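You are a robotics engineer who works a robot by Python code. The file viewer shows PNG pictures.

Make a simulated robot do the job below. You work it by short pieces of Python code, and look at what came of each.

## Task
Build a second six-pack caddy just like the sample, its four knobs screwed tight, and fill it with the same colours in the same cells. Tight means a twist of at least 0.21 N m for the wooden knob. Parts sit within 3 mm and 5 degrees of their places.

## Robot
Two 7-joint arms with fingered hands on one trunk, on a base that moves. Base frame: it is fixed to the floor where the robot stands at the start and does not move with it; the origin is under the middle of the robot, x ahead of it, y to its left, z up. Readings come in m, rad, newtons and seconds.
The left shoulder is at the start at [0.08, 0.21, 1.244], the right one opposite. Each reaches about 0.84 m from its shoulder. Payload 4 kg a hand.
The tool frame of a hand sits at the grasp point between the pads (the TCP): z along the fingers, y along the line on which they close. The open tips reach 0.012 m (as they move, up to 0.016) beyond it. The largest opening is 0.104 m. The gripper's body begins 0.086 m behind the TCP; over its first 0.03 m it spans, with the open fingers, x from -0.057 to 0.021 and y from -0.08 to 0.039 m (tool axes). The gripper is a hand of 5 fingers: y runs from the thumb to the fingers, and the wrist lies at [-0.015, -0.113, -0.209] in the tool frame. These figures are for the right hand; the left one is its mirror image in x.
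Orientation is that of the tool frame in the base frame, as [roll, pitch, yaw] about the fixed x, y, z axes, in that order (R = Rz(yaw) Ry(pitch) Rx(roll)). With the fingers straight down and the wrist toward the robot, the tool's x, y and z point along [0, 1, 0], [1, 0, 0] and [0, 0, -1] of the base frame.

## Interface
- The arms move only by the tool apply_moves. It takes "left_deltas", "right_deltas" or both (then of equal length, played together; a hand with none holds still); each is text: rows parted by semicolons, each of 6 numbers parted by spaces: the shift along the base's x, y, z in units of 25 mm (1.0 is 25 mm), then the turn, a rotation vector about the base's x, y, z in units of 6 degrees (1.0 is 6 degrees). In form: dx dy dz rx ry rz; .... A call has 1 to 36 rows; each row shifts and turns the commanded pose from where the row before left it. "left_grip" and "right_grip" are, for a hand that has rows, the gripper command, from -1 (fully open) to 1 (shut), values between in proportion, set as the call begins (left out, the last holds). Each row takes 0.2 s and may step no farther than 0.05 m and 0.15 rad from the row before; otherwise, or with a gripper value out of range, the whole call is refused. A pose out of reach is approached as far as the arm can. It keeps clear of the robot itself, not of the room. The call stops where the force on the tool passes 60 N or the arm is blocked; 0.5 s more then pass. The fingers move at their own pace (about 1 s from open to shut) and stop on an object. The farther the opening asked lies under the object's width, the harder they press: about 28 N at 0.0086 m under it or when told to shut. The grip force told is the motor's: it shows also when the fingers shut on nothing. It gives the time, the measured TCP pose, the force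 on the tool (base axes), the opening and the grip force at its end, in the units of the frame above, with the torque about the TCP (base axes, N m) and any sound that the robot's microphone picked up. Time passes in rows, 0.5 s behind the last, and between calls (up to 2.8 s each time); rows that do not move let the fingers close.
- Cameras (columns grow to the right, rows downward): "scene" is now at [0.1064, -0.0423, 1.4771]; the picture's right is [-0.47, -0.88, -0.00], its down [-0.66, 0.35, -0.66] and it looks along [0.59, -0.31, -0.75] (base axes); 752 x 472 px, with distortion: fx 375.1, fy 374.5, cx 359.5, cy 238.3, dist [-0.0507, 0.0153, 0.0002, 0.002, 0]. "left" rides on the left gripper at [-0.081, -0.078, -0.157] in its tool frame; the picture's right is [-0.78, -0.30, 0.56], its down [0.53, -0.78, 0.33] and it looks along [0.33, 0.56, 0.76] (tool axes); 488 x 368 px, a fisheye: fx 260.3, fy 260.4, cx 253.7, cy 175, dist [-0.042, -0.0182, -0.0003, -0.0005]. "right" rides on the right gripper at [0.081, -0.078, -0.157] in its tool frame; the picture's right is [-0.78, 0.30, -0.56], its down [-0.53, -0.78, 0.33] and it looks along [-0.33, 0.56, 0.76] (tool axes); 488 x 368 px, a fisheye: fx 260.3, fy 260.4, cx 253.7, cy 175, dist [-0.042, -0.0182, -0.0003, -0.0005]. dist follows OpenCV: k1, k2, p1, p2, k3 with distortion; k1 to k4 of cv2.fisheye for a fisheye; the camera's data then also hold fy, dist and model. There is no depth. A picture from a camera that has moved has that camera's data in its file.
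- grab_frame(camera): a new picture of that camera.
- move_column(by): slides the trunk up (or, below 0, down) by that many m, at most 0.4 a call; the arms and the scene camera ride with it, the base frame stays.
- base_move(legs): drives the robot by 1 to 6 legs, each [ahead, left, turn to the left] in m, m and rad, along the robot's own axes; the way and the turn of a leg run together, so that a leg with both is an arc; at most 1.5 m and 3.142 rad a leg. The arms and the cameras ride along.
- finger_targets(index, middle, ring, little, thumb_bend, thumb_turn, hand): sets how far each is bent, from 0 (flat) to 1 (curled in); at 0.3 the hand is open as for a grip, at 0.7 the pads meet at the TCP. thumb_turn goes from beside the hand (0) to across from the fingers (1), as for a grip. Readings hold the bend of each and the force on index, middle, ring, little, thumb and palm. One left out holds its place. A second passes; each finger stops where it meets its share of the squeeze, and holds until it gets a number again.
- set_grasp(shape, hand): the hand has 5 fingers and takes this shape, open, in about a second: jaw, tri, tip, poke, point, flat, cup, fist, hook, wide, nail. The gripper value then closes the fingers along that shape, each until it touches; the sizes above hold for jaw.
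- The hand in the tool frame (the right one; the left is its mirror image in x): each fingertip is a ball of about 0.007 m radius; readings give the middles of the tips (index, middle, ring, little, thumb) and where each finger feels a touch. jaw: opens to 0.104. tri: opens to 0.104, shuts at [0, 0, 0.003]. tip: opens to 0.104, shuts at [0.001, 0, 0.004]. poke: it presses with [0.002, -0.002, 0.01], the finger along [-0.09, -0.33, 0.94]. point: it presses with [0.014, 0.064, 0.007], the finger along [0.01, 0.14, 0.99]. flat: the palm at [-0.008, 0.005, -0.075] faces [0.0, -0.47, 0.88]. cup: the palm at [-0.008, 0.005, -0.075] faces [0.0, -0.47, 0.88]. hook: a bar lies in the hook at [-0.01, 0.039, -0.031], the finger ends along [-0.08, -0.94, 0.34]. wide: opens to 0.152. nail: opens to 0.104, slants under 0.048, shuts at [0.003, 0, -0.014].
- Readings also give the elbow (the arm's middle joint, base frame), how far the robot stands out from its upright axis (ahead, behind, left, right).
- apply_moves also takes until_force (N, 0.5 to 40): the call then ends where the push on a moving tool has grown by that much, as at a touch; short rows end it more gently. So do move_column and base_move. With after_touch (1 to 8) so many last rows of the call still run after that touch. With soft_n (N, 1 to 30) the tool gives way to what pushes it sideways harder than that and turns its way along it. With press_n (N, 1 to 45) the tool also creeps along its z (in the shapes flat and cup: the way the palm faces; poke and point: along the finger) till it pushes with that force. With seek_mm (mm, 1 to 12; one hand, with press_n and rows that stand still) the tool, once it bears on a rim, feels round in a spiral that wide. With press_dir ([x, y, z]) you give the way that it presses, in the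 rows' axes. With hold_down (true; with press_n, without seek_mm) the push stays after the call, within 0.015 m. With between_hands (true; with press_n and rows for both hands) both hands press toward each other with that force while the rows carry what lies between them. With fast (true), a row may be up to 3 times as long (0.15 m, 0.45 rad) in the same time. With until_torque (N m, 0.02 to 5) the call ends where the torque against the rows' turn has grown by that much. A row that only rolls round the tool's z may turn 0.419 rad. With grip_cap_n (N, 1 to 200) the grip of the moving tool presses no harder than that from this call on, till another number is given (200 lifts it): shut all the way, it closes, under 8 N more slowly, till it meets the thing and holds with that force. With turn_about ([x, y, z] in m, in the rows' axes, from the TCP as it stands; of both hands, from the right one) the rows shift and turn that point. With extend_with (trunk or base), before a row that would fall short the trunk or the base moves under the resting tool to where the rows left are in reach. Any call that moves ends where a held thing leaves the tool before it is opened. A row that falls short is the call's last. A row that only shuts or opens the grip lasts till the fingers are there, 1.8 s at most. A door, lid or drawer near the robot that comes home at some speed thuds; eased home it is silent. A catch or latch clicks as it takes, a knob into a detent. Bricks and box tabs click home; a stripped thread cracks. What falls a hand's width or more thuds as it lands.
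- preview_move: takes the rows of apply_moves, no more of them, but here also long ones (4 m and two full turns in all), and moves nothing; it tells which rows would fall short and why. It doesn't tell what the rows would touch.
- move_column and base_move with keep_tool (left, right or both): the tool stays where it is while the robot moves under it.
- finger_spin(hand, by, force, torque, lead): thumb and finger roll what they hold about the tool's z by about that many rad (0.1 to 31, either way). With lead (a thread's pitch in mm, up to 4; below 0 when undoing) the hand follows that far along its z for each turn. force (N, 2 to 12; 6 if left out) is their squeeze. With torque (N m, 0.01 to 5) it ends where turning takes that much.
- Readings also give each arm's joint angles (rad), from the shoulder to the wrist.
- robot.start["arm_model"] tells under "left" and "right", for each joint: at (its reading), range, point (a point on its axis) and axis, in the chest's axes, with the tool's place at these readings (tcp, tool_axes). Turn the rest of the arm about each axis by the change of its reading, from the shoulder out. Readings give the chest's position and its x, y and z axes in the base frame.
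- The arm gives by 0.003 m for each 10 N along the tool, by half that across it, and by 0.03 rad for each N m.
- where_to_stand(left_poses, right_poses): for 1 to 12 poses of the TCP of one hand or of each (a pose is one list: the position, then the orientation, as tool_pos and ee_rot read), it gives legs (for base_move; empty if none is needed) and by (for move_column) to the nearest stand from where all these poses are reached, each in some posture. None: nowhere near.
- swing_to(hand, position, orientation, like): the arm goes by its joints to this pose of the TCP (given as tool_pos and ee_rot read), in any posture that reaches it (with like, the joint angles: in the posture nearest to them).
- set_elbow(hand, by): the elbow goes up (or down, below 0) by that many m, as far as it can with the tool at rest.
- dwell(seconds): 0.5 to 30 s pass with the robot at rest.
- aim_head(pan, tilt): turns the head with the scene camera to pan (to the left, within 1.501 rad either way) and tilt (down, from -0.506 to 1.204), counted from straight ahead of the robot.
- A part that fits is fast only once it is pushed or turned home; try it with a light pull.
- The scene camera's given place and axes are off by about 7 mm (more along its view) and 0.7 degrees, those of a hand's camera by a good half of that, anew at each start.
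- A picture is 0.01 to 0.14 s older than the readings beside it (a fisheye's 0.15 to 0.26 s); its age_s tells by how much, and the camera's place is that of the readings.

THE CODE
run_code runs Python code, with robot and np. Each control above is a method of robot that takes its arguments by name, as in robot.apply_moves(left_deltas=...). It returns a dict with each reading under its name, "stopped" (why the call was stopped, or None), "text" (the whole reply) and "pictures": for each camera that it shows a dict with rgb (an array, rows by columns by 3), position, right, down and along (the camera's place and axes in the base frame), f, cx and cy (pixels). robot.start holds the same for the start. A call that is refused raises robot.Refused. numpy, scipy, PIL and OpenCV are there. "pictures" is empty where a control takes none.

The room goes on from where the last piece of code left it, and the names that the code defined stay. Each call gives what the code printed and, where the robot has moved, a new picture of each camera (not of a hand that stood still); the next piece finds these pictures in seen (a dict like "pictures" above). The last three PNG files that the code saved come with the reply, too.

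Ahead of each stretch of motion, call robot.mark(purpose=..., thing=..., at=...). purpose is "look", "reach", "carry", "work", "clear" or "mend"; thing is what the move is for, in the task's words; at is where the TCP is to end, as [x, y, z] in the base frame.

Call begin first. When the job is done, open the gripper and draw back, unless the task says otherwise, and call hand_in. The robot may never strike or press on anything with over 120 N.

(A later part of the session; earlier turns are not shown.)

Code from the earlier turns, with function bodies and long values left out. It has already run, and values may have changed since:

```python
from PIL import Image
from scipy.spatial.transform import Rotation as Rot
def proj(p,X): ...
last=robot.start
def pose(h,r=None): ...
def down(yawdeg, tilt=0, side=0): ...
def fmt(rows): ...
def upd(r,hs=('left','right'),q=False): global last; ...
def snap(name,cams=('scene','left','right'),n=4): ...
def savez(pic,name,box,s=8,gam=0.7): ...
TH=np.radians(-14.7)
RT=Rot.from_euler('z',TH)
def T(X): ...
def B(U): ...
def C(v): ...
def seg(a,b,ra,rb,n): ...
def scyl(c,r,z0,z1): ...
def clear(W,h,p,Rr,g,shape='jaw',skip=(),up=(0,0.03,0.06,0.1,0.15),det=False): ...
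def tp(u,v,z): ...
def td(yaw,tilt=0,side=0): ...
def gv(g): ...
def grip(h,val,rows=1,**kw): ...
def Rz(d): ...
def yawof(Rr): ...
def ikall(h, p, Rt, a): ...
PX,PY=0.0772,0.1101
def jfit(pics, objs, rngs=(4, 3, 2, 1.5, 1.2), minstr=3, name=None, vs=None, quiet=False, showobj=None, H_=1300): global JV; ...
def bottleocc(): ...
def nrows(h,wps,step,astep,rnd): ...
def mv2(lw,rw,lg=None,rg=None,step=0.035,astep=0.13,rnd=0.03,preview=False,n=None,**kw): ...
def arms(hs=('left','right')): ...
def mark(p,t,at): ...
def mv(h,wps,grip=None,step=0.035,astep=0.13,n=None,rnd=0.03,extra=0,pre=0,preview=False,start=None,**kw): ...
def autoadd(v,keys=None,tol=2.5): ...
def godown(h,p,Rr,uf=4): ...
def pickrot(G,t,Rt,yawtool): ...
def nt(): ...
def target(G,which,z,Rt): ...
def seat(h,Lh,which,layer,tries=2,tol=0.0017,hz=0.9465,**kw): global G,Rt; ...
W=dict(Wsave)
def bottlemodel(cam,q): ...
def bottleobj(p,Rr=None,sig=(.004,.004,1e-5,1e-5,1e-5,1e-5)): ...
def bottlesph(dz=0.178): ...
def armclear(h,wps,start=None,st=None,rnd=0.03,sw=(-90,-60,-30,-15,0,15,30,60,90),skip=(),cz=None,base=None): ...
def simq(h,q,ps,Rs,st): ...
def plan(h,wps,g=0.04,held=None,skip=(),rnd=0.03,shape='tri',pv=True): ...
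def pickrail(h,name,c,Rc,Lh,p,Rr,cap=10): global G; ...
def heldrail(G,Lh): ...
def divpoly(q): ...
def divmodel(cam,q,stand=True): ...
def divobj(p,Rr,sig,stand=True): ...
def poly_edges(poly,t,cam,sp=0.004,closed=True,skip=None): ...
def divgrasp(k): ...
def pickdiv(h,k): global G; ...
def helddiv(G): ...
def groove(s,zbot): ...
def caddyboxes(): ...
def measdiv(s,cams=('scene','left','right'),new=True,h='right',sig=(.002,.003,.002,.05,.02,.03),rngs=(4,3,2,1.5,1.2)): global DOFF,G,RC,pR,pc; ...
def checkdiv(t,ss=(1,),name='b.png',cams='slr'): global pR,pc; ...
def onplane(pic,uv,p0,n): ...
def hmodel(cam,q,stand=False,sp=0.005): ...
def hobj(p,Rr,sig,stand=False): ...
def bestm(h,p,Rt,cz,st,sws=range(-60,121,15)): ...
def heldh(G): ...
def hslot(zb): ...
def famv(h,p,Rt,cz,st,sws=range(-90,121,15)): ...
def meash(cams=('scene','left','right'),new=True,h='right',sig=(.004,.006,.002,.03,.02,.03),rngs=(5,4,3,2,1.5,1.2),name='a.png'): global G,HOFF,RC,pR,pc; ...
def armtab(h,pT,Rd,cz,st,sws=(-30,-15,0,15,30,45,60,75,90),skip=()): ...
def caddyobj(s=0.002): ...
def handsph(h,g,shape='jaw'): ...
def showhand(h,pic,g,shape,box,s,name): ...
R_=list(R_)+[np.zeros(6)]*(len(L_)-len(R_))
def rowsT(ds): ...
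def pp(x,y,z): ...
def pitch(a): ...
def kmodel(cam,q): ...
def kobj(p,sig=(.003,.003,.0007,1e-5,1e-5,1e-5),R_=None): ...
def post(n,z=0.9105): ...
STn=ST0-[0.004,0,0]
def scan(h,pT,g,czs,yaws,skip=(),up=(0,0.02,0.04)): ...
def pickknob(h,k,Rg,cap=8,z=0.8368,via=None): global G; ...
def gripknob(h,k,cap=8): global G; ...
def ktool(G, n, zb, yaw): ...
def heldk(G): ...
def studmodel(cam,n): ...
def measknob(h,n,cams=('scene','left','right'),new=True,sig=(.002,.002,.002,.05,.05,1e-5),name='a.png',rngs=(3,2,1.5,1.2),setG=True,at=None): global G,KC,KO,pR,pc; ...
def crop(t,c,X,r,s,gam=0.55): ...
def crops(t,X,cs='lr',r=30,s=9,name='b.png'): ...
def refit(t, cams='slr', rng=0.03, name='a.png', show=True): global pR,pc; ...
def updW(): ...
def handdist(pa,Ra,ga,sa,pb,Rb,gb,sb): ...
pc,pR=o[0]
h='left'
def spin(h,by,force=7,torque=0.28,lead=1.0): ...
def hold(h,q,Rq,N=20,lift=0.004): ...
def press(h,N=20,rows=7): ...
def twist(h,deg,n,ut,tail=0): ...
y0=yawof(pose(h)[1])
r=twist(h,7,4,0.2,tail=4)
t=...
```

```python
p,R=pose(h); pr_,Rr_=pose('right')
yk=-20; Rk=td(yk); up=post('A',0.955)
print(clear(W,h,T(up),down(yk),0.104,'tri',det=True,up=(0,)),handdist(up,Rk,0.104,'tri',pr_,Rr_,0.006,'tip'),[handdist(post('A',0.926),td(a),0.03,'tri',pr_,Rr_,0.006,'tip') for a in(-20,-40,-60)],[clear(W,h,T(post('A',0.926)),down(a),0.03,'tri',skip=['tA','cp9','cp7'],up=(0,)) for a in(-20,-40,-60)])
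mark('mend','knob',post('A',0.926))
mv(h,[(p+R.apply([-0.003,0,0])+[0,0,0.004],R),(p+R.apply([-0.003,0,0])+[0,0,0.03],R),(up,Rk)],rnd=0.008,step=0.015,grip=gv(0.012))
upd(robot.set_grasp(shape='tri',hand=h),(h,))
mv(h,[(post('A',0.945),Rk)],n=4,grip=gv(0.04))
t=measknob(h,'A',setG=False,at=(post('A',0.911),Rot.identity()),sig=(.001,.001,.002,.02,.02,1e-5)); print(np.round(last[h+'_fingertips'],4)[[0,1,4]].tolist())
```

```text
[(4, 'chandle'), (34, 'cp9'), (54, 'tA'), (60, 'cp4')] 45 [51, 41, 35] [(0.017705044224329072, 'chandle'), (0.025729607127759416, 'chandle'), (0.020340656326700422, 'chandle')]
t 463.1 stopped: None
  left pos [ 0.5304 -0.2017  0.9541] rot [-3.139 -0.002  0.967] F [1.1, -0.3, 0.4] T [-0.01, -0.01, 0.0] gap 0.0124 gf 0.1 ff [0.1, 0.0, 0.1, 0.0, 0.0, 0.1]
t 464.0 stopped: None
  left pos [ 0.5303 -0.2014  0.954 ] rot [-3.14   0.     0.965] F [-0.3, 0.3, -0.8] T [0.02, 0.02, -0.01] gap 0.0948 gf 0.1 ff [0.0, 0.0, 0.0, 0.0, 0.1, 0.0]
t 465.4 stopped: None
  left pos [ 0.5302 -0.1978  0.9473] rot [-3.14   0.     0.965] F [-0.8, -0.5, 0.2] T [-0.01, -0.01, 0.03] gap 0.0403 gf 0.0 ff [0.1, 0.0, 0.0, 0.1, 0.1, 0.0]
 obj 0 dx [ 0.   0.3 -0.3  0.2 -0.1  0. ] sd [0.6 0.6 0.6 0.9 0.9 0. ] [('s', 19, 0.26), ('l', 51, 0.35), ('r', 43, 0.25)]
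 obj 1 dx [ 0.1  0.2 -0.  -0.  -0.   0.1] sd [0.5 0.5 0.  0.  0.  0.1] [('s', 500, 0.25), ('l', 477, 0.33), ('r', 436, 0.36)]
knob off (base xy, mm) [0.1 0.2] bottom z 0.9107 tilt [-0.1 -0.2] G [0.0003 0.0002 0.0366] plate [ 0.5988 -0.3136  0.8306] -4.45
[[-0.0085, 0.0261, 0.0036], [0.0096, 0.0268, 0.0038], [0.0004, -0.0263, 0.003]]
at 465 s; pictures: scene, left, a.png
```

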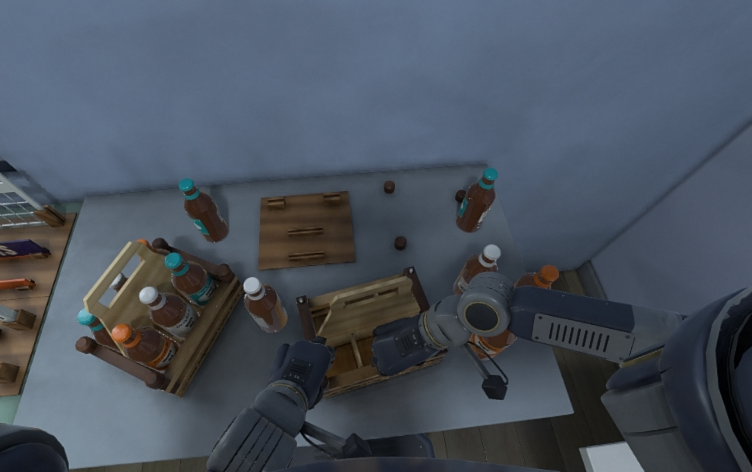

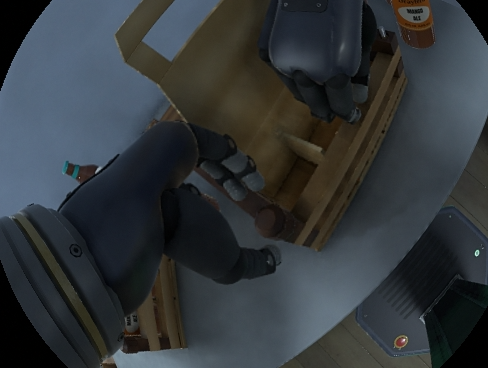

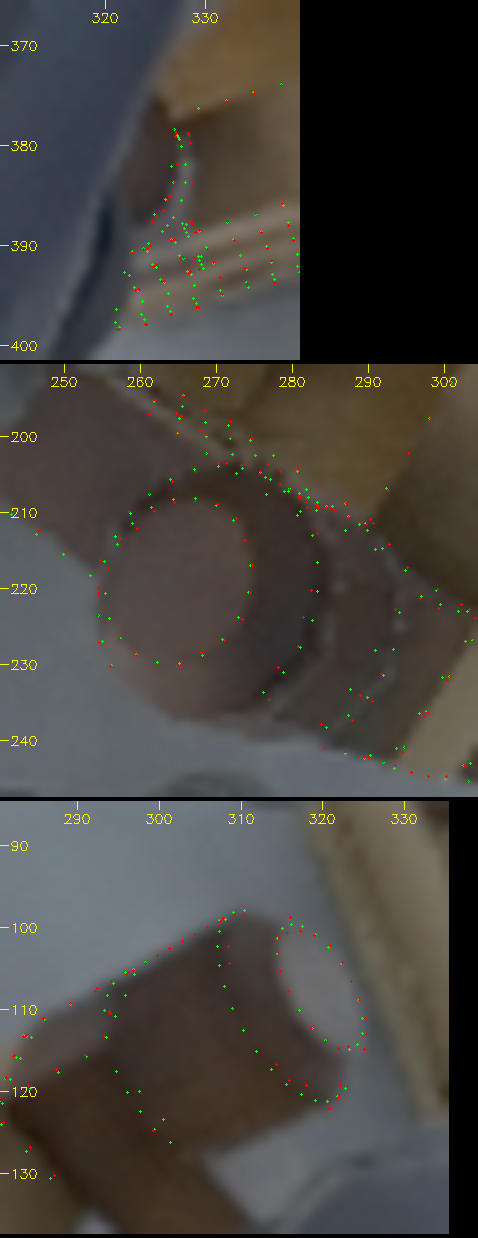

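```python
p,R=pose(h)
tg=np.r_[KC[0][:2],0.9262]+Rk.apply([-0.0003,-0.001,0])
mv(h,[(tg,Rk)],n=3,until_force=3)
mark('work','knob',tg)
grip(h,1.0,rows=1,grip_cap_n=18); print(last.get(h+'_touch'),np.round(last[h+'_fingertips'],4)[[0,1,4]].tolist(),last['right_ft_force'])
```

```text
t 466.8 stopped: None
  left pos [ 0.5305 -0.196   0.9269] rot [ 3.136 -0.005  0.964] F [0.2, -0.7, -0.6] T [0.0, -0.02, -0.01] gap 0.0402 gf 0.1 ff [0.0, 0.1, 0.0, 0.1, 0.1, 0.0]
t 468.1 stopped: None
  left pos [ 0.5309 -0.1972  0.9245] rot [ 3.136 -0.005  0.964] F [-0.2, 0.6, -0.5] T [-0.02, -0.01, 0.02] gap 0.0204 gf 12.7 ff [4.0, 5.1, 0.0, 0.0, 9.4, 0.0]
[[-0.0054, 0.0133, 0.0044], [0.0052, 0.0125, 0.0042], None, None, [0.0019, -0.0141, 0.0031]] [[-0.0089, 0.0163, 0.0042], [0.0093, 0.0159, 0.0034], [0.0002, -0.0171, 0.0032]] [2.5, 1.1, 19.5]
at 468 s; pictures: scene, left
```

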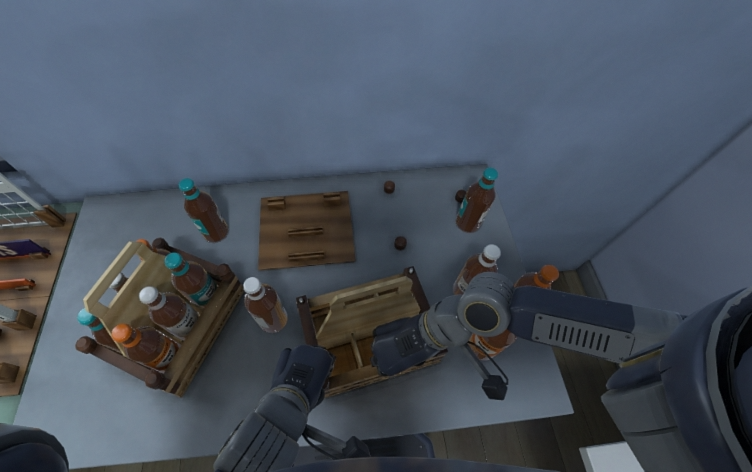

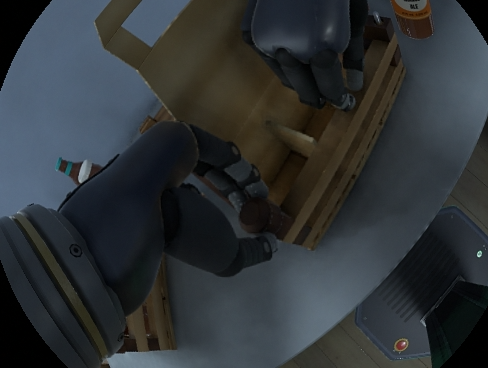

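```python
def twist(h,deg,n,ut,tail=0,pre=0):
    y0=yawof(pose(h)[1])
    r=upd(robot.apply_moves(**{h+'_deltas':fmt([np.zeros(6)]*pre+[np.r_[0,0,0,0,0,-deg/n/6]]*n+[np.zeros(6)]*tail)},until_torque=ut),('left','right'))
    print('turned %.1f'%((y0-yawof(pose(h)[1])+180)%360-180),r.get(h+'_touch'),np.round(r[h+'_fingertips'],4)[[0,1,4]].tolist(),[(k,r[k]) for k in r if 'sound' in k or 'heard' in k]); return r
r=twist(h,36,20,0.30,pre=2)
```

```text
t 474.6 stopped: None
  left pos [ 0.5323 -0.195   0.926 ] rot [ 3.138 -0.003  0.345] F [4.6, 1.0, 0.4] T [-0.04, -0.03, 0.27] gap 0.0183 gf 18.1 ff [11.3, 8.6, 0.0, 0.0, 14.8, 0.0]
  right pos [ 0.5179 -0.3282  0.9036] rot [ 3.14   0.105 -3.134] F [-1.6, 0.9, 18.0] T [0.04, 0.04, 0.03] gap 0.0087 gf 0.1 ff [11.4, 0.0, 0.1, 0.0, 7.1, 0.0]
turned 35.5 [[-0.0088, 0.0148, 0.004], [0.005, 0.0076, 0.0061], None, None, [-0.0015, -0.0118, 0.0024]] [[-0.0086, 0.0183, 0.0038], [0.0092, 0.0125, 0.0026], [-0.0005, -0.0173, 0.0019]] []
at 475 s; pictures: scene, left
```

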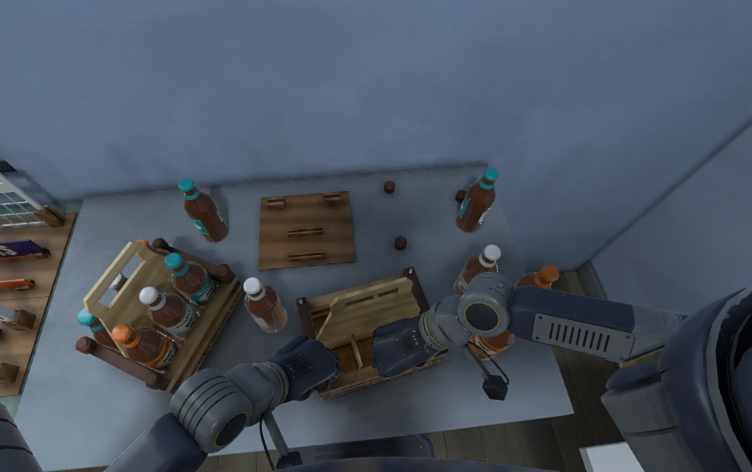

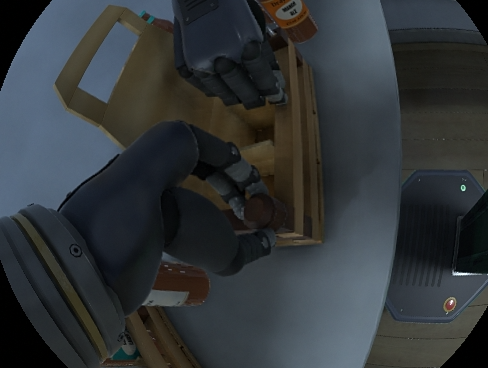

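```python
r=upd(robot.dwell(seconds=0.8),(h,)); print(r['text'][:260])
t2=nt(); snap(t2,n=6)
def crops2(items,X,r=26,s=11,name='b.png',gam=0.45):
    ims=[]
    for k in items:
        pic=C(k); uv=proj(pic,X).round().astype(int); savez(pic,name,(uv[0]-r,uv[1]-r,uv[0]+r,uv[1]+r),s,gam); ims.append(np.array(Image.open(name)))
    Image.fromarray(np.hstack(ims)).save(name)
crops2([t+'r',t2+'r',t2+'l'],post('A',0.922),r=22,s=10)
t=measknob(h,'A',setG=False,new=False,at=(post('A',0.911),Rot.identity()),sig=(.001,.001,.002,.02,.02,1e-5),name=None)
```

```text
t 475.4 stopped: None
  left pos [ 0.5326 -0.1965  0.9261] rot [ 3.136 -0.002  0.339] F [5.4, -1.9, -0.4] T [-0.02, 0.02, 0.01] gap 0.0106 gf 18.0 ff [8.1, 0.0, 0.0, 0.0, 13.2, 0.1]
t: 475.4
left_tool_pos: [0.5326, -0.1965, 0.9261]
left_ee_rot: [3.136, -0.002, 0.339]
left_ft_force: [5.4, -1.9, -0.4]
left_mean force: [4.72, -1.42, 0.25]
left_torque: [-0.02, 0.02, 0.01]
left_finger_gap: 0.0106
left_grip_force: 18.0
left_shape: tri
left_bend
 obj 0 dx [-0.4 -0.2 -0.3  0.  -0.1 -0. ] sd [0.8 0.7 0.9 1.1 1.1 0. ] [('s', 10, 0.79), ('l', 10, 0.52), ('r', 12, 0.92)]
 obj 1 dx [-2.1  1.5 -0.  -0.  -0.   1. ] sd [0.6 0.6 0.  0.  0.  0.1] [('s', 454, 0.47), ('l', 461, 0.35), ('r', 297, 0.64)]
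knob off (base xy, mm) [ 3.6 -0.6] bottom z 0.9107 tilt [-0.1 -0. ] G [-0.003   0.0004  0.0154] plate [ 0.5968 -0.3119  0.8306] -3.44
at 475 s; pictures: scene, left, b.png
```

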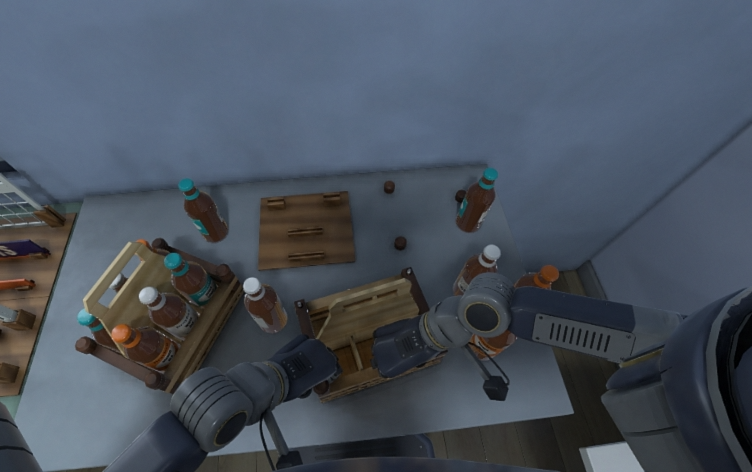

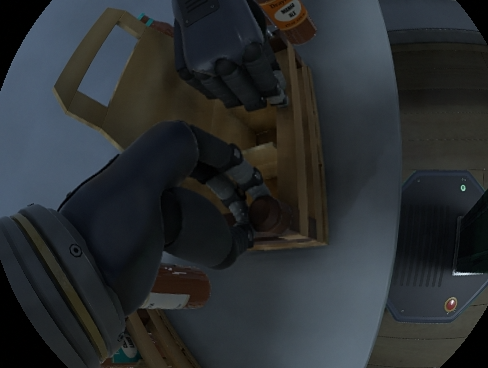

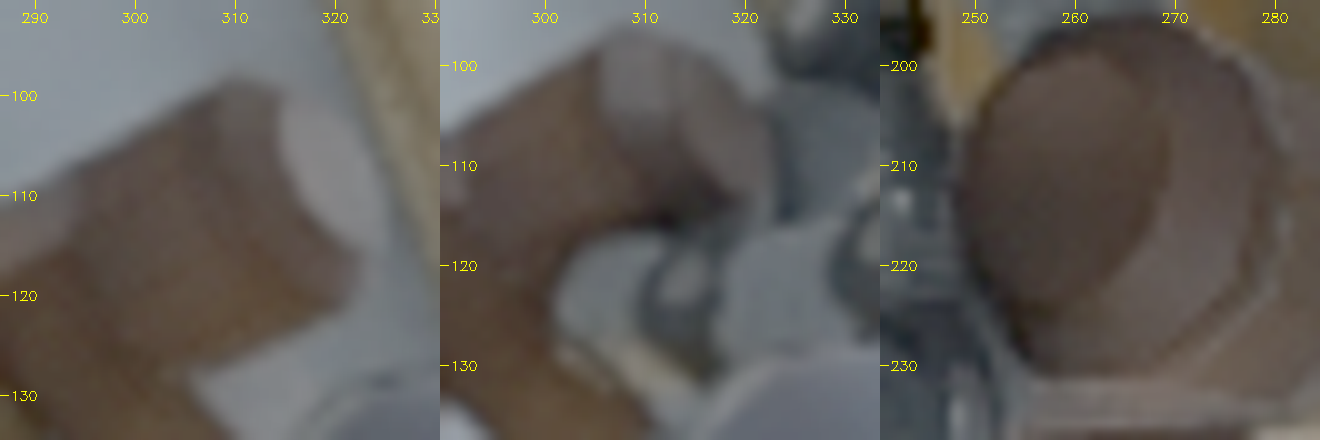

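```python
refit(t,rng=0.012,name=None)
print({n:T(post(n)).round(3).tolist() for n in 'ABCD'})
def scan(h,pT,g,czs,yaws,skip=(),up=(0,0.02),shape='tri'):
    for y in yaws:
        d=clear(W,h,pT,down(y),g,shape,skip=skip,det=True,up=up)
        s=''
        for cz in (czs if d[0][0]>0 else []):
            sg=1 if h=='left' else -1; c=STn+[0.002,0,cz]; ok=[]
            for a in range(-45,106,15):
                r=ikall(h,pT-c,down(y).as_matrix(),np.radians(a))
                if not r or r[0][0]<0.12: continue
                el=c+r[0][2]; sh=c+[0.078,0.21*sg,0]; wr=pT+down(y).apply([0.015*sg,-0.113,-0.209])
                sp=np.array(seg(sh,el,0.05,0.045,7)+[np.r_[el,0.055]]+seg(el,wr,0.042,0.042,9))
                if min((f(sp[:,:3])-sp[:,3]).min() for k,f in W.items() if k[0] in 'bs' or k=='chandle')>0.012: ok.append(a)
            s+=' | %.2f:%s'%(cz,(ok[0],ok[-1],len(ok)) if ok else '-')
        print('   ',y,d[:2],s)
cps=[k for k in W if k[:2]=='cp']
for h_,n,yaws in(('left','B',range(-165,16,15)),('right','B',range(-90,1,15)),('right','D',range(-45,151,15)),('right','C',range(30,181,15))):
    print(h_,n); scan(h_,T(post(n,0.927)),0.036,(1.28,1.37),yaws,skip=['t'+n]+cps)
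```

```text
coarse -0.0 -0.0 0.6000000000000001
 obj 0 dx [-1.1  0.7  0.   0.   0.  -0.1] sd [0.6 0.6 0.  0.  0.  0.1] [('s', 458, 0.22), ('l', 477, 0.37), ('r', 424, 0.37)]
plate [ 0.5957 -0.3111  0.8306] [ 0.6552 -0.1498  0.8306] -2.93
{'A': [0.557, -0.058, 0.91], 'B': [0.708, -0.026, 0.91], 'C': [0.753, -0.242, 0.91], 'D': [0.602, -0.273, 0.91]}
left B
    -165 [(17, 'chandle'), (25, 'bW2')]  | 1.28:(75, 105, 3) | 1.37:(45, 105, 5)
    -150 [(17, 'bW2'), (18, 'chandle')]  | 1.28:(75, 105, 3) | 1.37:(45, 105, 5)
    -135 [(11, 'bW2'), (17, 'chandle')]  | 1.28:(75, 105, 3) | 1.37:(30, 105, 6)
    -120 [(5, 'bW2'), (24, 'chandle')]  | 1.28:(30, 105, 5) | 1.37:(15, 105, 7)
    -105 [(2, 'bW2'), (34, 'chandle')]  | 1.28:(15, 105, 7) | 1.37:(-15, 105, 9)
    -90 [(2, 'bW2'), (45, 'chandle')]  | 1.28:(15, 105, 7) | 1.37:(-45, 105, 11)
    -75 [(5, 'bW2'), (53, 'chandle')]  | 1.28:(-15, 105, 9) | 1.37:(-45, 105, 11)
    -60 [(7, 'bW2'), (60, 'chandle')]  | 1.28:(-45, 105, 11) | 1.37:(-45, 105, 11)
    -45 [(4, 'bW2'), (60, 'chandle')]  | 1.28:(-45, 105, 11) | 1.37:(-45, 105, 11)
    -30 [(-1, 'bW2'), (37, 'chandle')] 
    -15 [(-5, 'bW2'), (15, 'chandle')] 
    0 [(-6, 'bW2'), (0, 'chandle')] 
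    15 [(-15, 'chandle'), (-11, 'bW2')] 
right B
    -90 [(2, 'bW2'), (18, 'chandle')]  | 1.28:(105, 105, 1) | 1.37:(-45, 105, 3)
    -75 [(5, 'bW2'), (18, 'chandle')]  | 1.28:(105, 105, 1) | 1.37:(-45, 105, 4)
    -60 [(10, 'bW2'), (24, 'chandle')]  | 1.28:(-45, 105, 2) | 1.37:(-45, 105, 6)
    -45 [(16, 'bW2'), (26, 'chandle')]  | 1.28:(-45, 105, 4) | 1.37:(-45, 105, 7)
    -30 [(24, 'bW2'), (24, 'chandle')]  | 1.28:(-45, 105, 5) | 1.37:(-45, 105, 11)
    -15 [(16, 'chandle'), (31, 'bW2')]  | 1.28:(-45, 105, 6) | 1.37:(-45, 105, 11)
    0 [(12, 'chandle'), (27, 'bW2')]  | 1.28:(-45, 105, 7) | 1.37:(-45, 105, 11)
right D
    -45 [(29, 'chandle'), (30, 'bO2')]  | 1.28:(-45, -15, 3) | 1.37:(-45, 30, 6)
    -30 [(25, 'bO2'), (45, 'chandle')]  | 1.28:(-45, 15, 5) | 1.37:(-45, 30, 6)
    -15 [(24, 'bO2'), (35, 'chandle')]  | 1.28:- | 1.37:(-45, 45, 7)
    0 [(24, 'chandle'), (29, 'bO2')]  | 1.28:- | 1.37:(-45, 60, 8)
    15 [(17, 'chandle'), (30, 'bO2')]  | 1.28:- | 1.37:(-45, 60, 8)
    30 [(18, 'chandle'), (34, 'bO2')]  | 1.28:- | 1.37:(-45, 75, 9)
    45 [(17, 'chandle'), (30, 'bO2')]  | 1.28:(-15, 60, 6) | 1.37:(-45, 75, 9)
    60 [(24, 'chandle'), (30, 'bO2')]  | 1.28:(0, 105, 6) | 1.37:(-45, 75, 9)
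    75 [(24, 'chandle'), (28, 'bO2')]  | 1.28:(15, 105, 6) | 1.37:(-15, 90, 8)
    90 [(18, 'chandle'), (28, 'bO2')]  | 1.28:(30, 105, 6) | 1.37:(15, 105, 7)
    105 [(18, 'chandle'), (34, 'bO2')]  | 1.28:(45, 105, 5) | 1.37:(15, 105, 7)
    120 [(24, 'chandle'), (39, 'bO2')]  | 1.28:(45, 105, 5) | 1.37:(30, 105, 6)
    135 [(26, 'chandle'), (44, 'bO2')]  | 1.28:(60, 105, 4) | 1.37:(45, 105, 5)
    150 [(24, 'chandle'), (51, 'bO2')]  | 1.28:(60, 105, 4) | 1.37:(45, 105, 5)
right C
    30 [(7, 'chandle'), (56, 'bW1')]  | 1.28:(-45, 105, 11) | 1.37:(-45, 105, 11)
    45 [(24, 'chandle'), (55, 'bW1')]  | 1.28:(-45, 105, 11) | 1.37:(-45, 105, 11)
    60 [(47, 'chandle'), (52, 'bW1')]  | 1.28:(-15, 105, 9) | 1.37:(-45, 105, 11)
    75 [(52, 'bW1'), (62, 'chandle')]  | 1.28:(0, 105, 7) | 1.37:(-45, 105, 11)
    90 [(57, 'bW1'), (57, 'chandle')]  | 1.28:(30, 105, 6) | 1.37:(-15, 105, 9)
    105 [(50, 'chandle'), (67, 'bW1')]  | 1.28:(45, 105, 5) | 1.37:(15, 105, 7)
    120 [(40, 'chandle'), (69, 'bW1')]  | 1.28:(45, 105, 5) | 1.37:(30, 105, 6)
    135 [(29, 'chandle'), (69, 'bW1')]  | 1.28:(60, 105, 4) | 1.37:(30, 105, 6)
    150 [(21, 'chandle'), (77, 'bW1')]  | 1.28:(60, 105, 4) | 1.37:(45, 105, 5)
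    165 [(16, 'chandle'), (93, 'bW1')]  | 1.28:(75, 105, 3) | 1.37:(60, 105, 4)
    180 [(17, 'chandle'), (90, 'bW1')]  | 1.28:(90, 105, 2) | 1.37:(75, 105, 3)
at 475 s; pictures: none, as the robot has not moved
```

```python
p,R=pose(h)
W['kA']=scyl(T(post('A')),0.0135,0.91,0.9355)
mark('clear','knob',p+[0,0,0.04])
grip(h,gv(0.04))
wl=[(p+[0,0,0.04],R),(p+B([-0.012,0.05,0.06]),R)]
plan(h,wl,0.04,skip=('kA','tA','cp9'),pv=False,rnd=0.015)
mv(h,wl,rnd=0.015)
d=B([-0.030,-0.011,0]); mark('mend','caddy',pose('right')[0]+d)
r=upd(robot.apply_moves(right_deltas=fmt([np.r_[d/0.025/6,0,0,0]]*6+[np.zeros(6)]*2),press_n=18,press_dir=[0,0,-1],hold_down=True),('right',))
pc=pc+d; t=nt(); snap(t,n=3); refit(t,rng=0.015)
print({n:T(post(n)).round(3).tolist() for n in 'ABCD'}); p_,R_=pose('right'); print([pR.inv().apply(p_+R_.apply(x)-pc).round(4).tolist() for x in r['right_touch'] if x])
```

```text
t 477.1 stopped: None
  left pos [ 0.5313 -0.1964  0.9278] rot [ 3.136 -0.004  0.339] F [-0.1, 0.5, -0.8] T [-0.03, 0.02, -0.02] gap 0.0397 gf 0.1 ff [0.0, 0.0, 0.0, 0.1, 0.0, 0.0]
hand clear [(17, 'chandle', 0), (26, 'cp7', 0), (45, 'cp4', 0), (47, 'cp2', 0)] of 10
arm clear [(151, 'chandle'), (187, 'bW2'), (208, 'sampleB')] end q [-0.86 -0.88  0.24  2.38  0.4  -0.89 -0.36] elbow [0.27 0.29 1.19]
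t 479.1 stopped: None
  left pos [ 0.5306 -0.1466  0.9842] rot [3.137 0.001 0.339] F [-1.1, -0.2, 0.2] T [0.02, 0.03, 0.01] gap 0.0396 gf 0.2 ff [0.1, 0.0, 0.1, 0.1, 0.1, 0.0]
t 481.1 stopped: None
  right pos [ 0.4851 -0.3357  0.8835] rot [-3.129  0.104 -3.134] F [0.3, -0.6, -0.1] T [-0.01, -0.03, 0.01] gap 0.0043 gf 0.1 ff [0.0, 0.0, 0.0, 0.0, 0.0, 0.1]
coarse 0.015 0.003 0.0
 obj 0 dx [ 1.2  0.8 -0.   0.  -0.   0.4] sd [0.7 0.7 0.  0.  0.  0.1] [('s', 388, 0.37), ('l', 301, 0.42), ('r', 165, 0.54)]
plate [ 0.5801 -0.3105  0.8306] [ 0.6399 -0.1531  0.8306] -2.55
{'A': [0.541, -0.062, 0.91], 'B': [0.692, -0.029, 0.91], 'C': [0.739, -0.244, 0.91], 'D': [0.588, -0.277, 0.91]}
Traceback (most recent call last):
  File "code175", line 11, in <module>
    print({n:T(post(n)).round(3).tolist() for n in 'ABCD'}); p_,R_=pose('right'); print([pR.inv().apply(p_+R_.apply(x)-pc).round(4).tolist() for x in r['right_touch'] if x])
                                                                                                                                                      ~^^^^^^^^^^^^^^^
KeyError: 'right_touch'
at 481 s; pictures: scene, right, left, a.png
```

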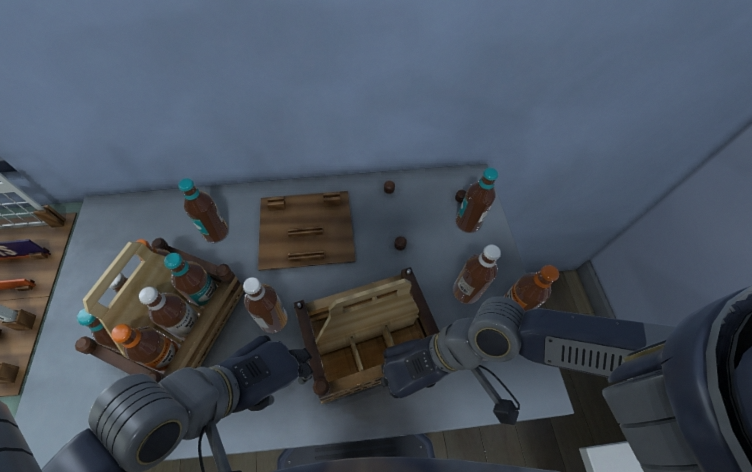

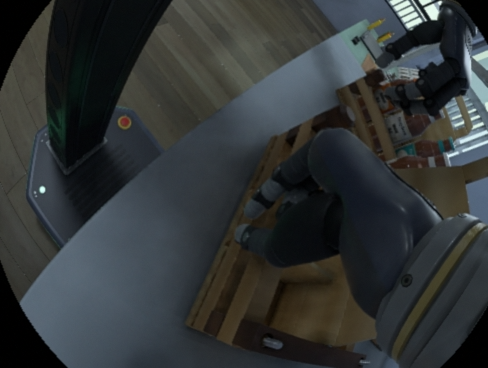

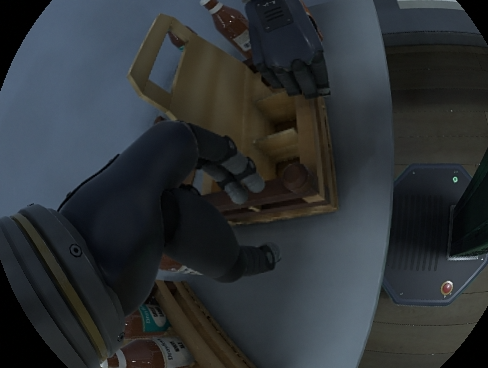

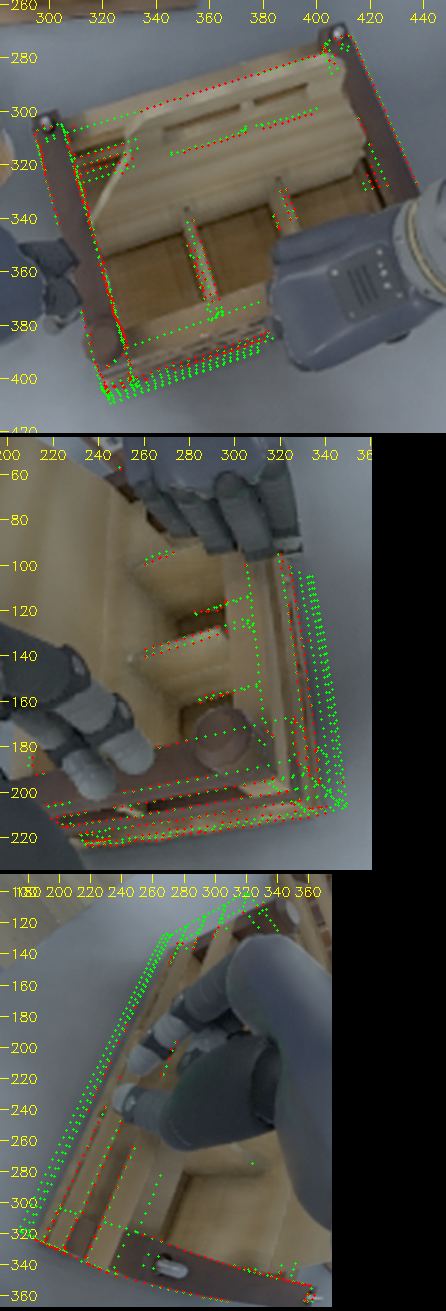

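```python
pc=np.array([0.5957,-0.3111,0.8306]); pR=Rz(-2.93); refit(t,rng=0.012)
print({n:T(post(n)).round(3).tolist() for n in 'ABCD'}); W['kA']=scyl(T(post('A')),0.0135,0.91,0.9355)
p_,R_=pose('right'); print(pR.inv().apply(p_-pc),clear(W,'right',T(p_),RT.inv()*R_,0.005,'tip',det=True,up=(0,))); arms()
```

```text
coarse -0.003 -0.0 0.6000000000000001
 obj 0 dx [ 1.2  0.2 -0.   0.  -0.  -0.2] sd [0.6 0.7 0.  0.  0.  0.1] [('s', 591, 0.28), ('l', 484, 0.39), ('r', 247, 0.26)]
plate [ 0.5939 -0.311   0.8306] [ 0.6534 -0.1501  0.8306] -2.55
{'A': [0.555, -0.059, 0.91], 'B': [0.706, -0.026, 0.91], 'C': [0.752, -0.241, 0.91], 'D': [0.601, -0.274, 0.91]}
[-0.1076 -0.0295  0.0529] [(12, 'cp7'), (16, 'cp5'), (29, 'cp1'), (35, 'cp4')]
   left q [-0.855, -0.899, 0.225, 2.377, 0.391, -0.873, -0.356] elbow [0.272 0.293 1.197] tcp [ 0.552 -0.006  0.984] chest 1.3693
   right q [1.422, 0.951, -2.559, 1.93, 1.103, -0.653, -1.148] elbow [ 0.46  -0.562  1.208] tcp [ 0.554 -0.202  0.883] chest 1.3693
at 481 s; pictures: a.png
```

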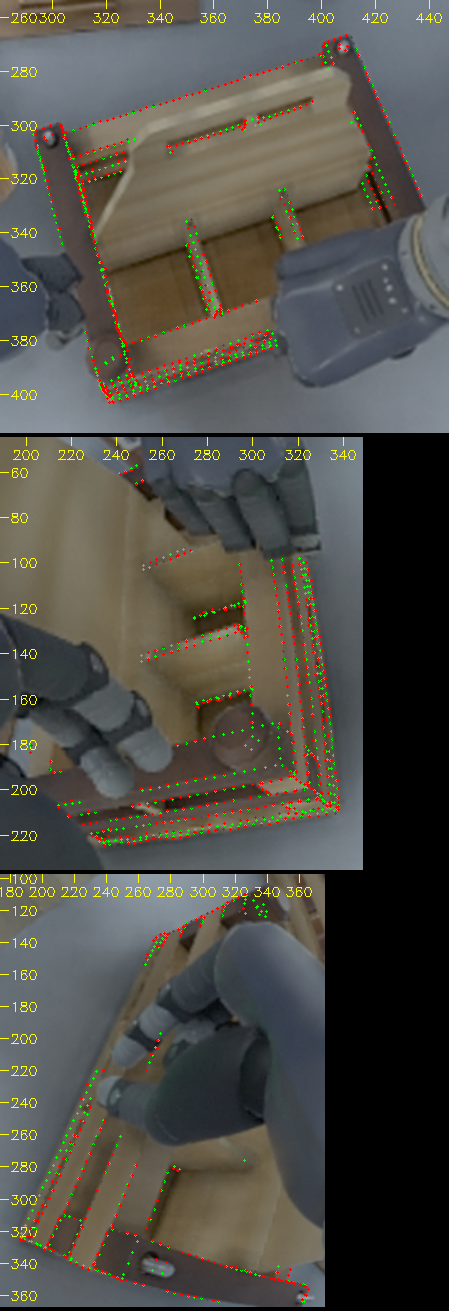

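```python
h='left'; p,R=pose(h); pr_,Rr_=pose('right')
Rk=td(-22); tg=post('A',0.9265)+Rk.apply([-0.0003,-0.001,0])
wl=[(post('A',0.965)+B([0,0.008,0]),Rk),(tg+[0,0,0.018],Rk)]
wr=[(pr_+[0,0,0.035],Rr_),(tp(0.564,-0.215,0.925),td(108,0,-6))]
plan(h,wl+[(tg,Rk)],0.04,skip=('kA','tA','cp9'),pv=False,rnd=0.015); plan('right',wr,0.006,shape='tip',pv=False,rnd=0.015)
print(handdist(tp(0.52,-0.092,0.9265),Rk,0.04,'tri',*wr[-1],0.006,'tip'),handdist(tp(0.52,-0.092,0.9265),td(-65),0.04,'tri',*wr[-1],0.006,'tip'))
mark('mend','caddy',tp(0.52,-0.092,0.9265))
mv2(wl,wr,rnd=0.015,step=0.025)
t=measknob(h,'A',setG=False,at=(post('A',0.911),Rot.identity()),sig=(.001,.001,.002,.02,.02,1e-5),name=None)
```

```text
hand clear [(17, 'chandle', 19), (25, 'cp7', 19), (44, 'cp2', 19), (52, 'cp4', 19)] of 20
arm clear [(166, 'chandle'), (218, 'sampleB'), (223, 'cp7')] end q [-0.16 -0.85 -0.5   2.11 -0.58 -0.73  0.32] elbow [0.21 0.16 1.18]
hand clear [(12, 'cp7', 0), (16, 'cp5', 0), (29, 'cp1', 0), (35, 'cp4', 0)] of 7
arm clear [(66, 'bO2'), (90, 'chandle'), (134, 'tD')] end q [ 1.4   1.07 -2.46  2.03  1.27 -0.72 -1.23] elbow [ 0.47 -0.58  1.24]
46 18
t 483.7 stopped: None
  left pos [ 0.52   -0.1947  0.9451] rot [ 3.138 -0.001  0.929] F [-0.3, -0.4, -0.7] T [0.01, -0.03, -0.01] gap 0.0397 gf 0.0 ff [0.0, 0.1, 0.0, 0.0, 0.0, 0.0]
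  right pos [ 0.4904 -0.3509  0.9242] rot [-3.141  0.104 -3.08 ] F [-0.5, 0.1, 0.1] T [0.0, -0.04, 0.01] gap 0.0043 gf 0.0 ff [0.1, 0.0, 0.0, 0.0, 0.1, 0.1]
 obj 0 dx [ 0.   0.4 -0.2 -0.1 -0.   0. ] sd [0.6 0.6 0.7 0.9 1.  0. ] [('s', 12, 0.44), ('l', 57, 0.36), ('r', 27, 0.11)]
 obj 1 dx [ 0.1  0.3 -0.  -0.   0.  -0. ] sd [0.5 0.6 0.  0.  0.  0.1] [('s', 516, 0.23), ('l', 453, 0.34), ('r', 637, 0.49)]
knob off (base xy, mm) [-0.1  0.1] bottom z 0.9108 tilt [-0.   0.1] G [-0.001   0.0027  0.0343] plate [ 0.5941 -0.3107  0.8306] -2.57
at 484 s; pictures: scene, right, left
```

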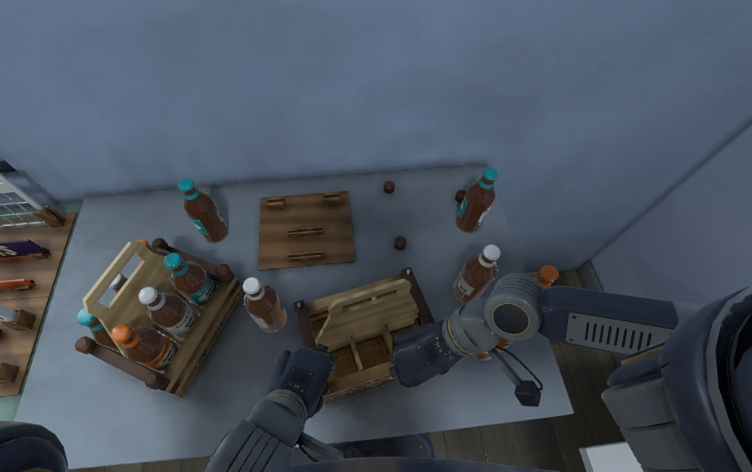

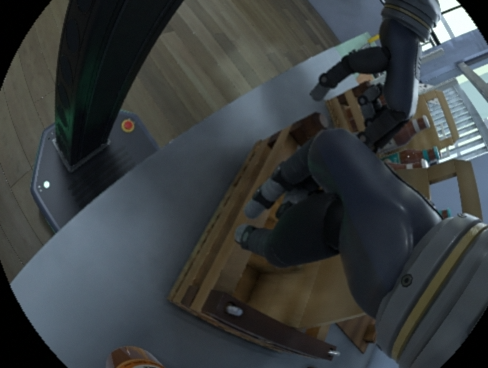

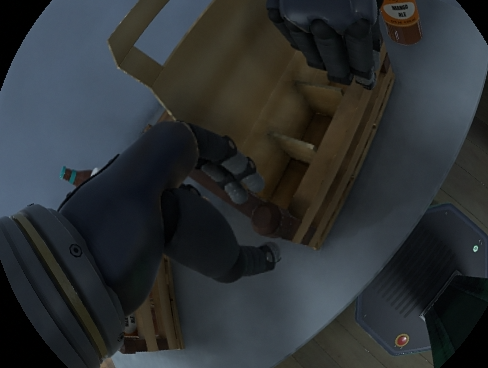

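```python
tg=np.r_[KC[0][:2],0.9262]+Rk.apply([-0.0003,-0.001,0])
mv(h,[(tg,Rk)],n=3,until_force=3)
grip(h,1.0,rows=3,grip_cap_n=15); print(last.get(h+'_touch'))
p,R=pose(h); d=tp(0.520,-0.092,p[2])-p; A0=post('A'); pc0,pR0=pc.copy(),pR
mv(h,[(p+d,R)],n=8,until_force=9); print(last.get(h+'_touch'))
dd=pose(h)[0]-p; dd[2]=0; pR=Rz(9)*pR0; pc=pc0+dd+(pR0.apply([-PX,PY,0])-pR.apply([-PX,PY,0]))
t=nt(); snap(t,n=3); refit(t,rng=0.018)
print({n:T(post(n)).round(3).tolist() for n in 'ABCD'}); W['kA']=scyl(T(post('A')),0.0135,0.91,0.9355); print(pose(h)[1].inv().apply(post('A',0.911)-pose(h)[0]))
```

```text
t 484.8 stopped: None
  left pos [ 0.5218 -0.1985  0.9243] rot [-3.134 -0.001  0.927] F [-0.3, -0.3, -1.1] T [0.01, -0.01, 0.03] gap 0.0397 gf 0.1 ff [0.0, 0.0, 0.0, 0.1, 0.1, 0.0]
t 486.7 stopped: None
  left pos [ 0.522  -0.1981  0.926 ] rot [-3.134 -0.001  0.927] F [0.2, -0.8, -0.4] T [-0.03, 0.0, 0.03] gap 0.0194 gf 15.1 ff [6.5, 5.9, 0.0, 0.1, 12.8, 0.0]
[[-0.0073, 0.0106, 0.004], [0.008, 0.0119, 0.0027], None, None, [0.0011, -0.0137, 0.0018]]
t 489.7 stopped: None
  left pos [ 0.4783 -0.221   0.9255] rot [-3.135  0.     0.932] F [1.2, -0.2, -0.3] T [0.01, -0.04, 0.19] gap 0.0188 gf 15.2 ff [7.1, 8.9, 0.1, 0.0, 14.9, 0.1]
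[[-0.0065, 0.011, 0.0042], [0.0073, 0.0119, 0.004], None, None, [-0.0002, -0.0133, 0.0024]]
coarse 0.003 -0.0 -0.5999999999999996
 obj 0 dx [-1.1 -0.5  0.  -0.   0.   0.5] sd [0.6 0.7 0.  0.  0.  0.1] [('s', 457, 0.33), ('l', 447, 0.32), ('r', 548, 0.39)]
plate [ 0.5692 -0.3215  0.8306] [ 0.6321 -0.1666  0.8306] 6.28
{'A': [0.521, -0.091, 0.91], 'B': [0.665, -0.036, 0.91], 'C': [0.744, -0.242, 0.91], 'D': [0.599, -0.297, 0.91]}
[0.0016 0.0015 0.0145]
at 490 s; pictures: scene, left, a.png
```

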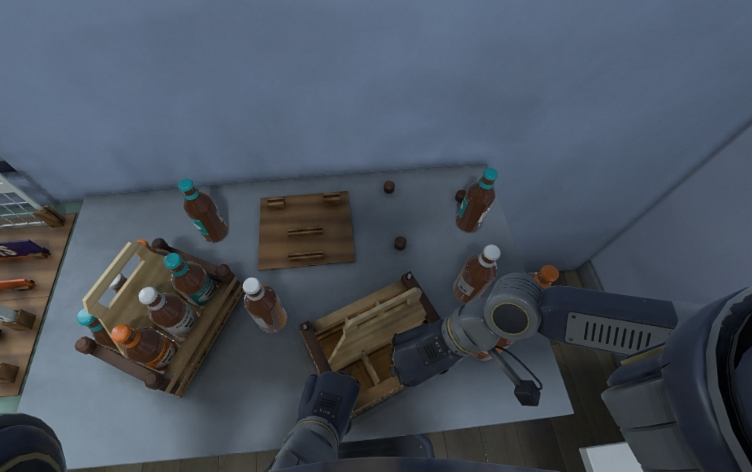

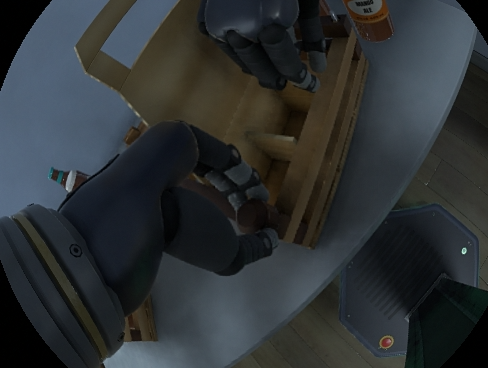

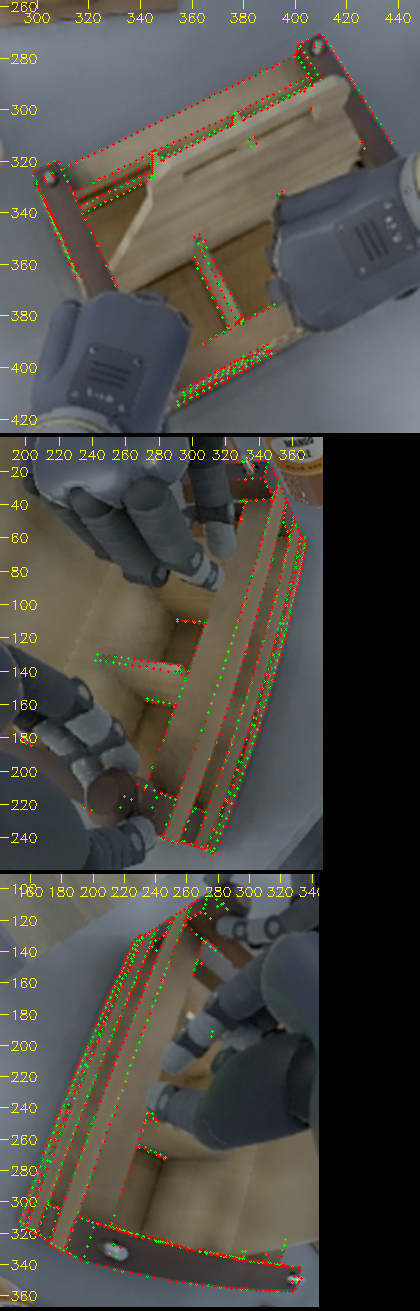

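```python
def press(h,N=20,rows=7):
    r=upd(robot.apply_moves(**{h+'_deltas':fmt([np.zeros(6)]*rows)},press_n=N,press_dir=[0,0,-1],hold_down=True),('left','right')); p_,R_=pose(h)
    print(' contacts in plate frame',[pR.inv().apply(p_+R_.apply(x)-pc).round(4).tolist() for x in r.get(h+'_touch',[]) if x]); return r
yp=yawof(pR)-np.degrees(TH); q=pp(-PX+0.0025,-0.017,0.908); Rq=td(yp+90,0,-6)
print(clear(W,'right',T(q),RT.inv()*Rq,0.006,'tip',skip=('cp7',),det=True,up=(0,))[:3],[handdist(pose(h)[0],td(a),0.025,'tri',q,Rq,0.006,'tip') for a in(-22,-40,-55)])
mark('work','caddy',q)
mv('right',[(q+[0,0,0.008],Rq),(q,Rq)],n=3,rnd=0.004); press('right',22)
mark('work','knob',pose(h)[0])
grip(h,1.0,rows=2,grip_cap_n=25); print(last.get(h+'_touch'))
T0=last['left_torque'][2]
r=twist(h,24,8,max(0.08,0.32-T0))
```

```text
[(7, 'cp5'), (22, 'chandle'), (25, 'cp4')] [42, 31, 24]
t 490.7 stopped: None
  right pos [ 0.4943 -0.347   0.9073] rot [ 3.141  0.102 -3.03 ] F [-0.5, 0.4, -0.4] T [0.0, -0.01, -0.01] gap 0.0043 gf 0.1 ff [0.1, 0.0, 0.0, 0.1, 0.0, 0.0]
t 492.4 stopped: None
  left pos [ 0.4778 -0.2211  0.9254] rot [-3.138 -0.002  0.931] F [1.7, 0.2, 0.2] T [-0.02, -0.06, 0.16] gap 0.0187 gf 15.7 ff [6.6, 9.8, 0.1, 0.0, 15.1, 0.0]
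  right pos [ 0.4955 -0.3449  0.9038] rot [ 3.139  0.106 -3.035] F [-0.9, -3.0, 23.0] T [-0.18, 0.05, -0.03] gap 0.0064 gf 0.1 ff [8.0, 0.1, 0.0, 0.0, 14.9, 0.0]
 contacts in plate frame [[-0.0788, -0.0044, 0.061], [-0.0773, -0.0296, 0.0613]]
t 493.2 stopped: None
  left pos [ 0.478  -0.2208  0.9262] rot [-3.136 -0.002  0.933] F [0.8, 0.1, 0.1] T [0.0, -0.03, 0.23] gap 0.016 gf 24.6 ff [10.3, 15.5, 0.1, 0.0, 24.2, 0.0]
[[-0.0085, 0.0107, 0.0036], [0.0068, 0.0117, 0.004], None, None, [0.0007, -0.0131, 0.0026]]
t 495.7 stopped: stopped in row 7 (left hand): the torque grew by the amount asked; the commanded pose is now the measured one
  left pos [ 0.4793 -0.2204  0.9244] rot [-3.138 -0.006  0.663] F [1.0, 0.6, 0.2] T [-0.01, -0.05, 0.21] gap 0.0155 gf 25.6 ff [10.5, 15.3, 0.0, 0.1, 25.3, 0.0]
  right pos [ 0.4966 -0.3435  0.9047] rot [ 3.13   0.106 -3.033] F [0.4, -1.4, 20.2] T [0.17, 0.05, -0.01] gap 0.005 gf 0.0 ff [18.4, 0.0, 0.0, 0.0, 1.1, 0.0]
turned 15.5 [[-0.0077, 0.0109, 0.0035], [0.0058, 0.0117, 0.0046], None, None, [0.0001, -0.0136, 0.0029]] [[-0.0098, 0.0143, 0.0047], [0.0078, 0.0155, 0.0041], [-0.0011, -0.0177, 0.0024]] []
at 496 s; pictures: scene, right, left
```

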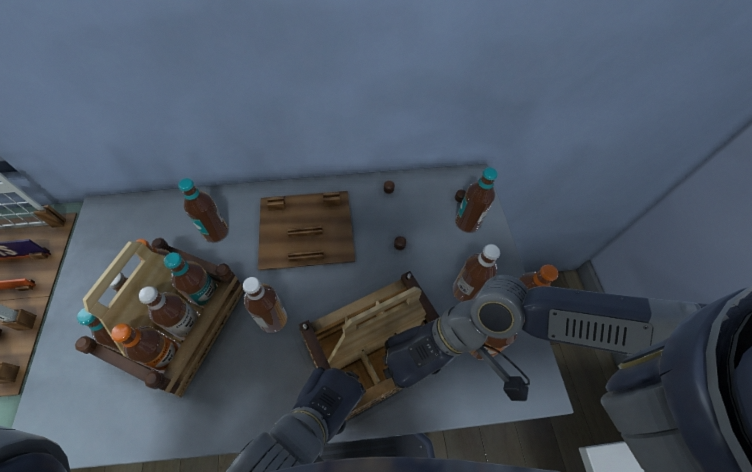

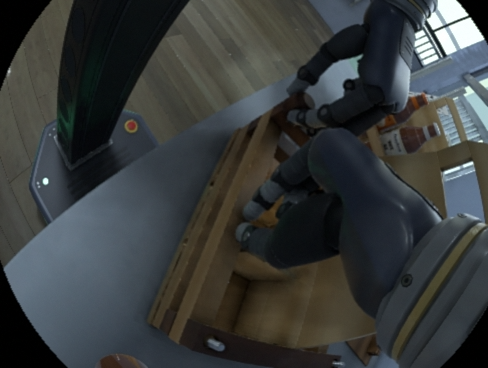

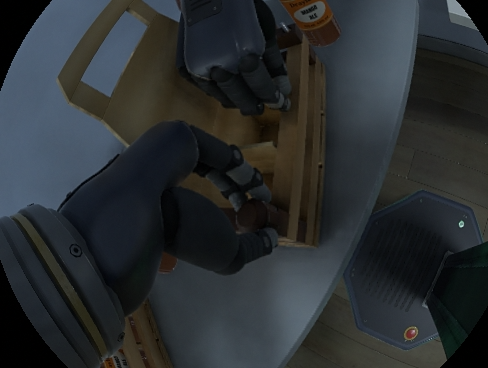

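```python
t2=nt(); snap(t2,n=8)
def cropsT(items,r=24,s=12,name='b.png',gam=0.4):
    ims=[]
    for k in items:
        pic=C(k); p_,R_=pose({'l':'left','r':'right'}[k[-1]],pic['state']); uv=proj(pic,p_+R_.apply([0,0,0.002])).round().astype(int)
        a=pic['rgb'][uv[1]-r:uv[1]+r,uv[0]-r:uv[0]+r].astype(float); lo,hi=np.percentile(a,1),np.percentile(a,80); a=np.clip((a-lo)/(hi-lo),0,1)**0.8*255
        ims.append(np.array(Image.fromarray(a.astype(np.uint8)).resize((2*r*s,2*r*s),Image.LANCZOS)))
    Image.fromarray(np.hstack(ims)).save(name)
cropsT([t+'l',t2+'l'])
o=jfit([C(t2+c) for c in 'slr'],[caddyobj(0.002)]+bottleocc()); pc,pR=o[0]; print(pc,yawof(pR))
```

```text
obj 0 dx [-0.6  0.9 -0.   0.  -0.   0.1] sd [0.6 0.6 0.  0.  0.  0.1] [('s', 446, 0.3), ('l', 458, 0.4), ('r', 512, 0.44)]
[ 0.5685 -0.3207  0.8306] 6.432272960659431
at 496 s; pictures: b.png
```

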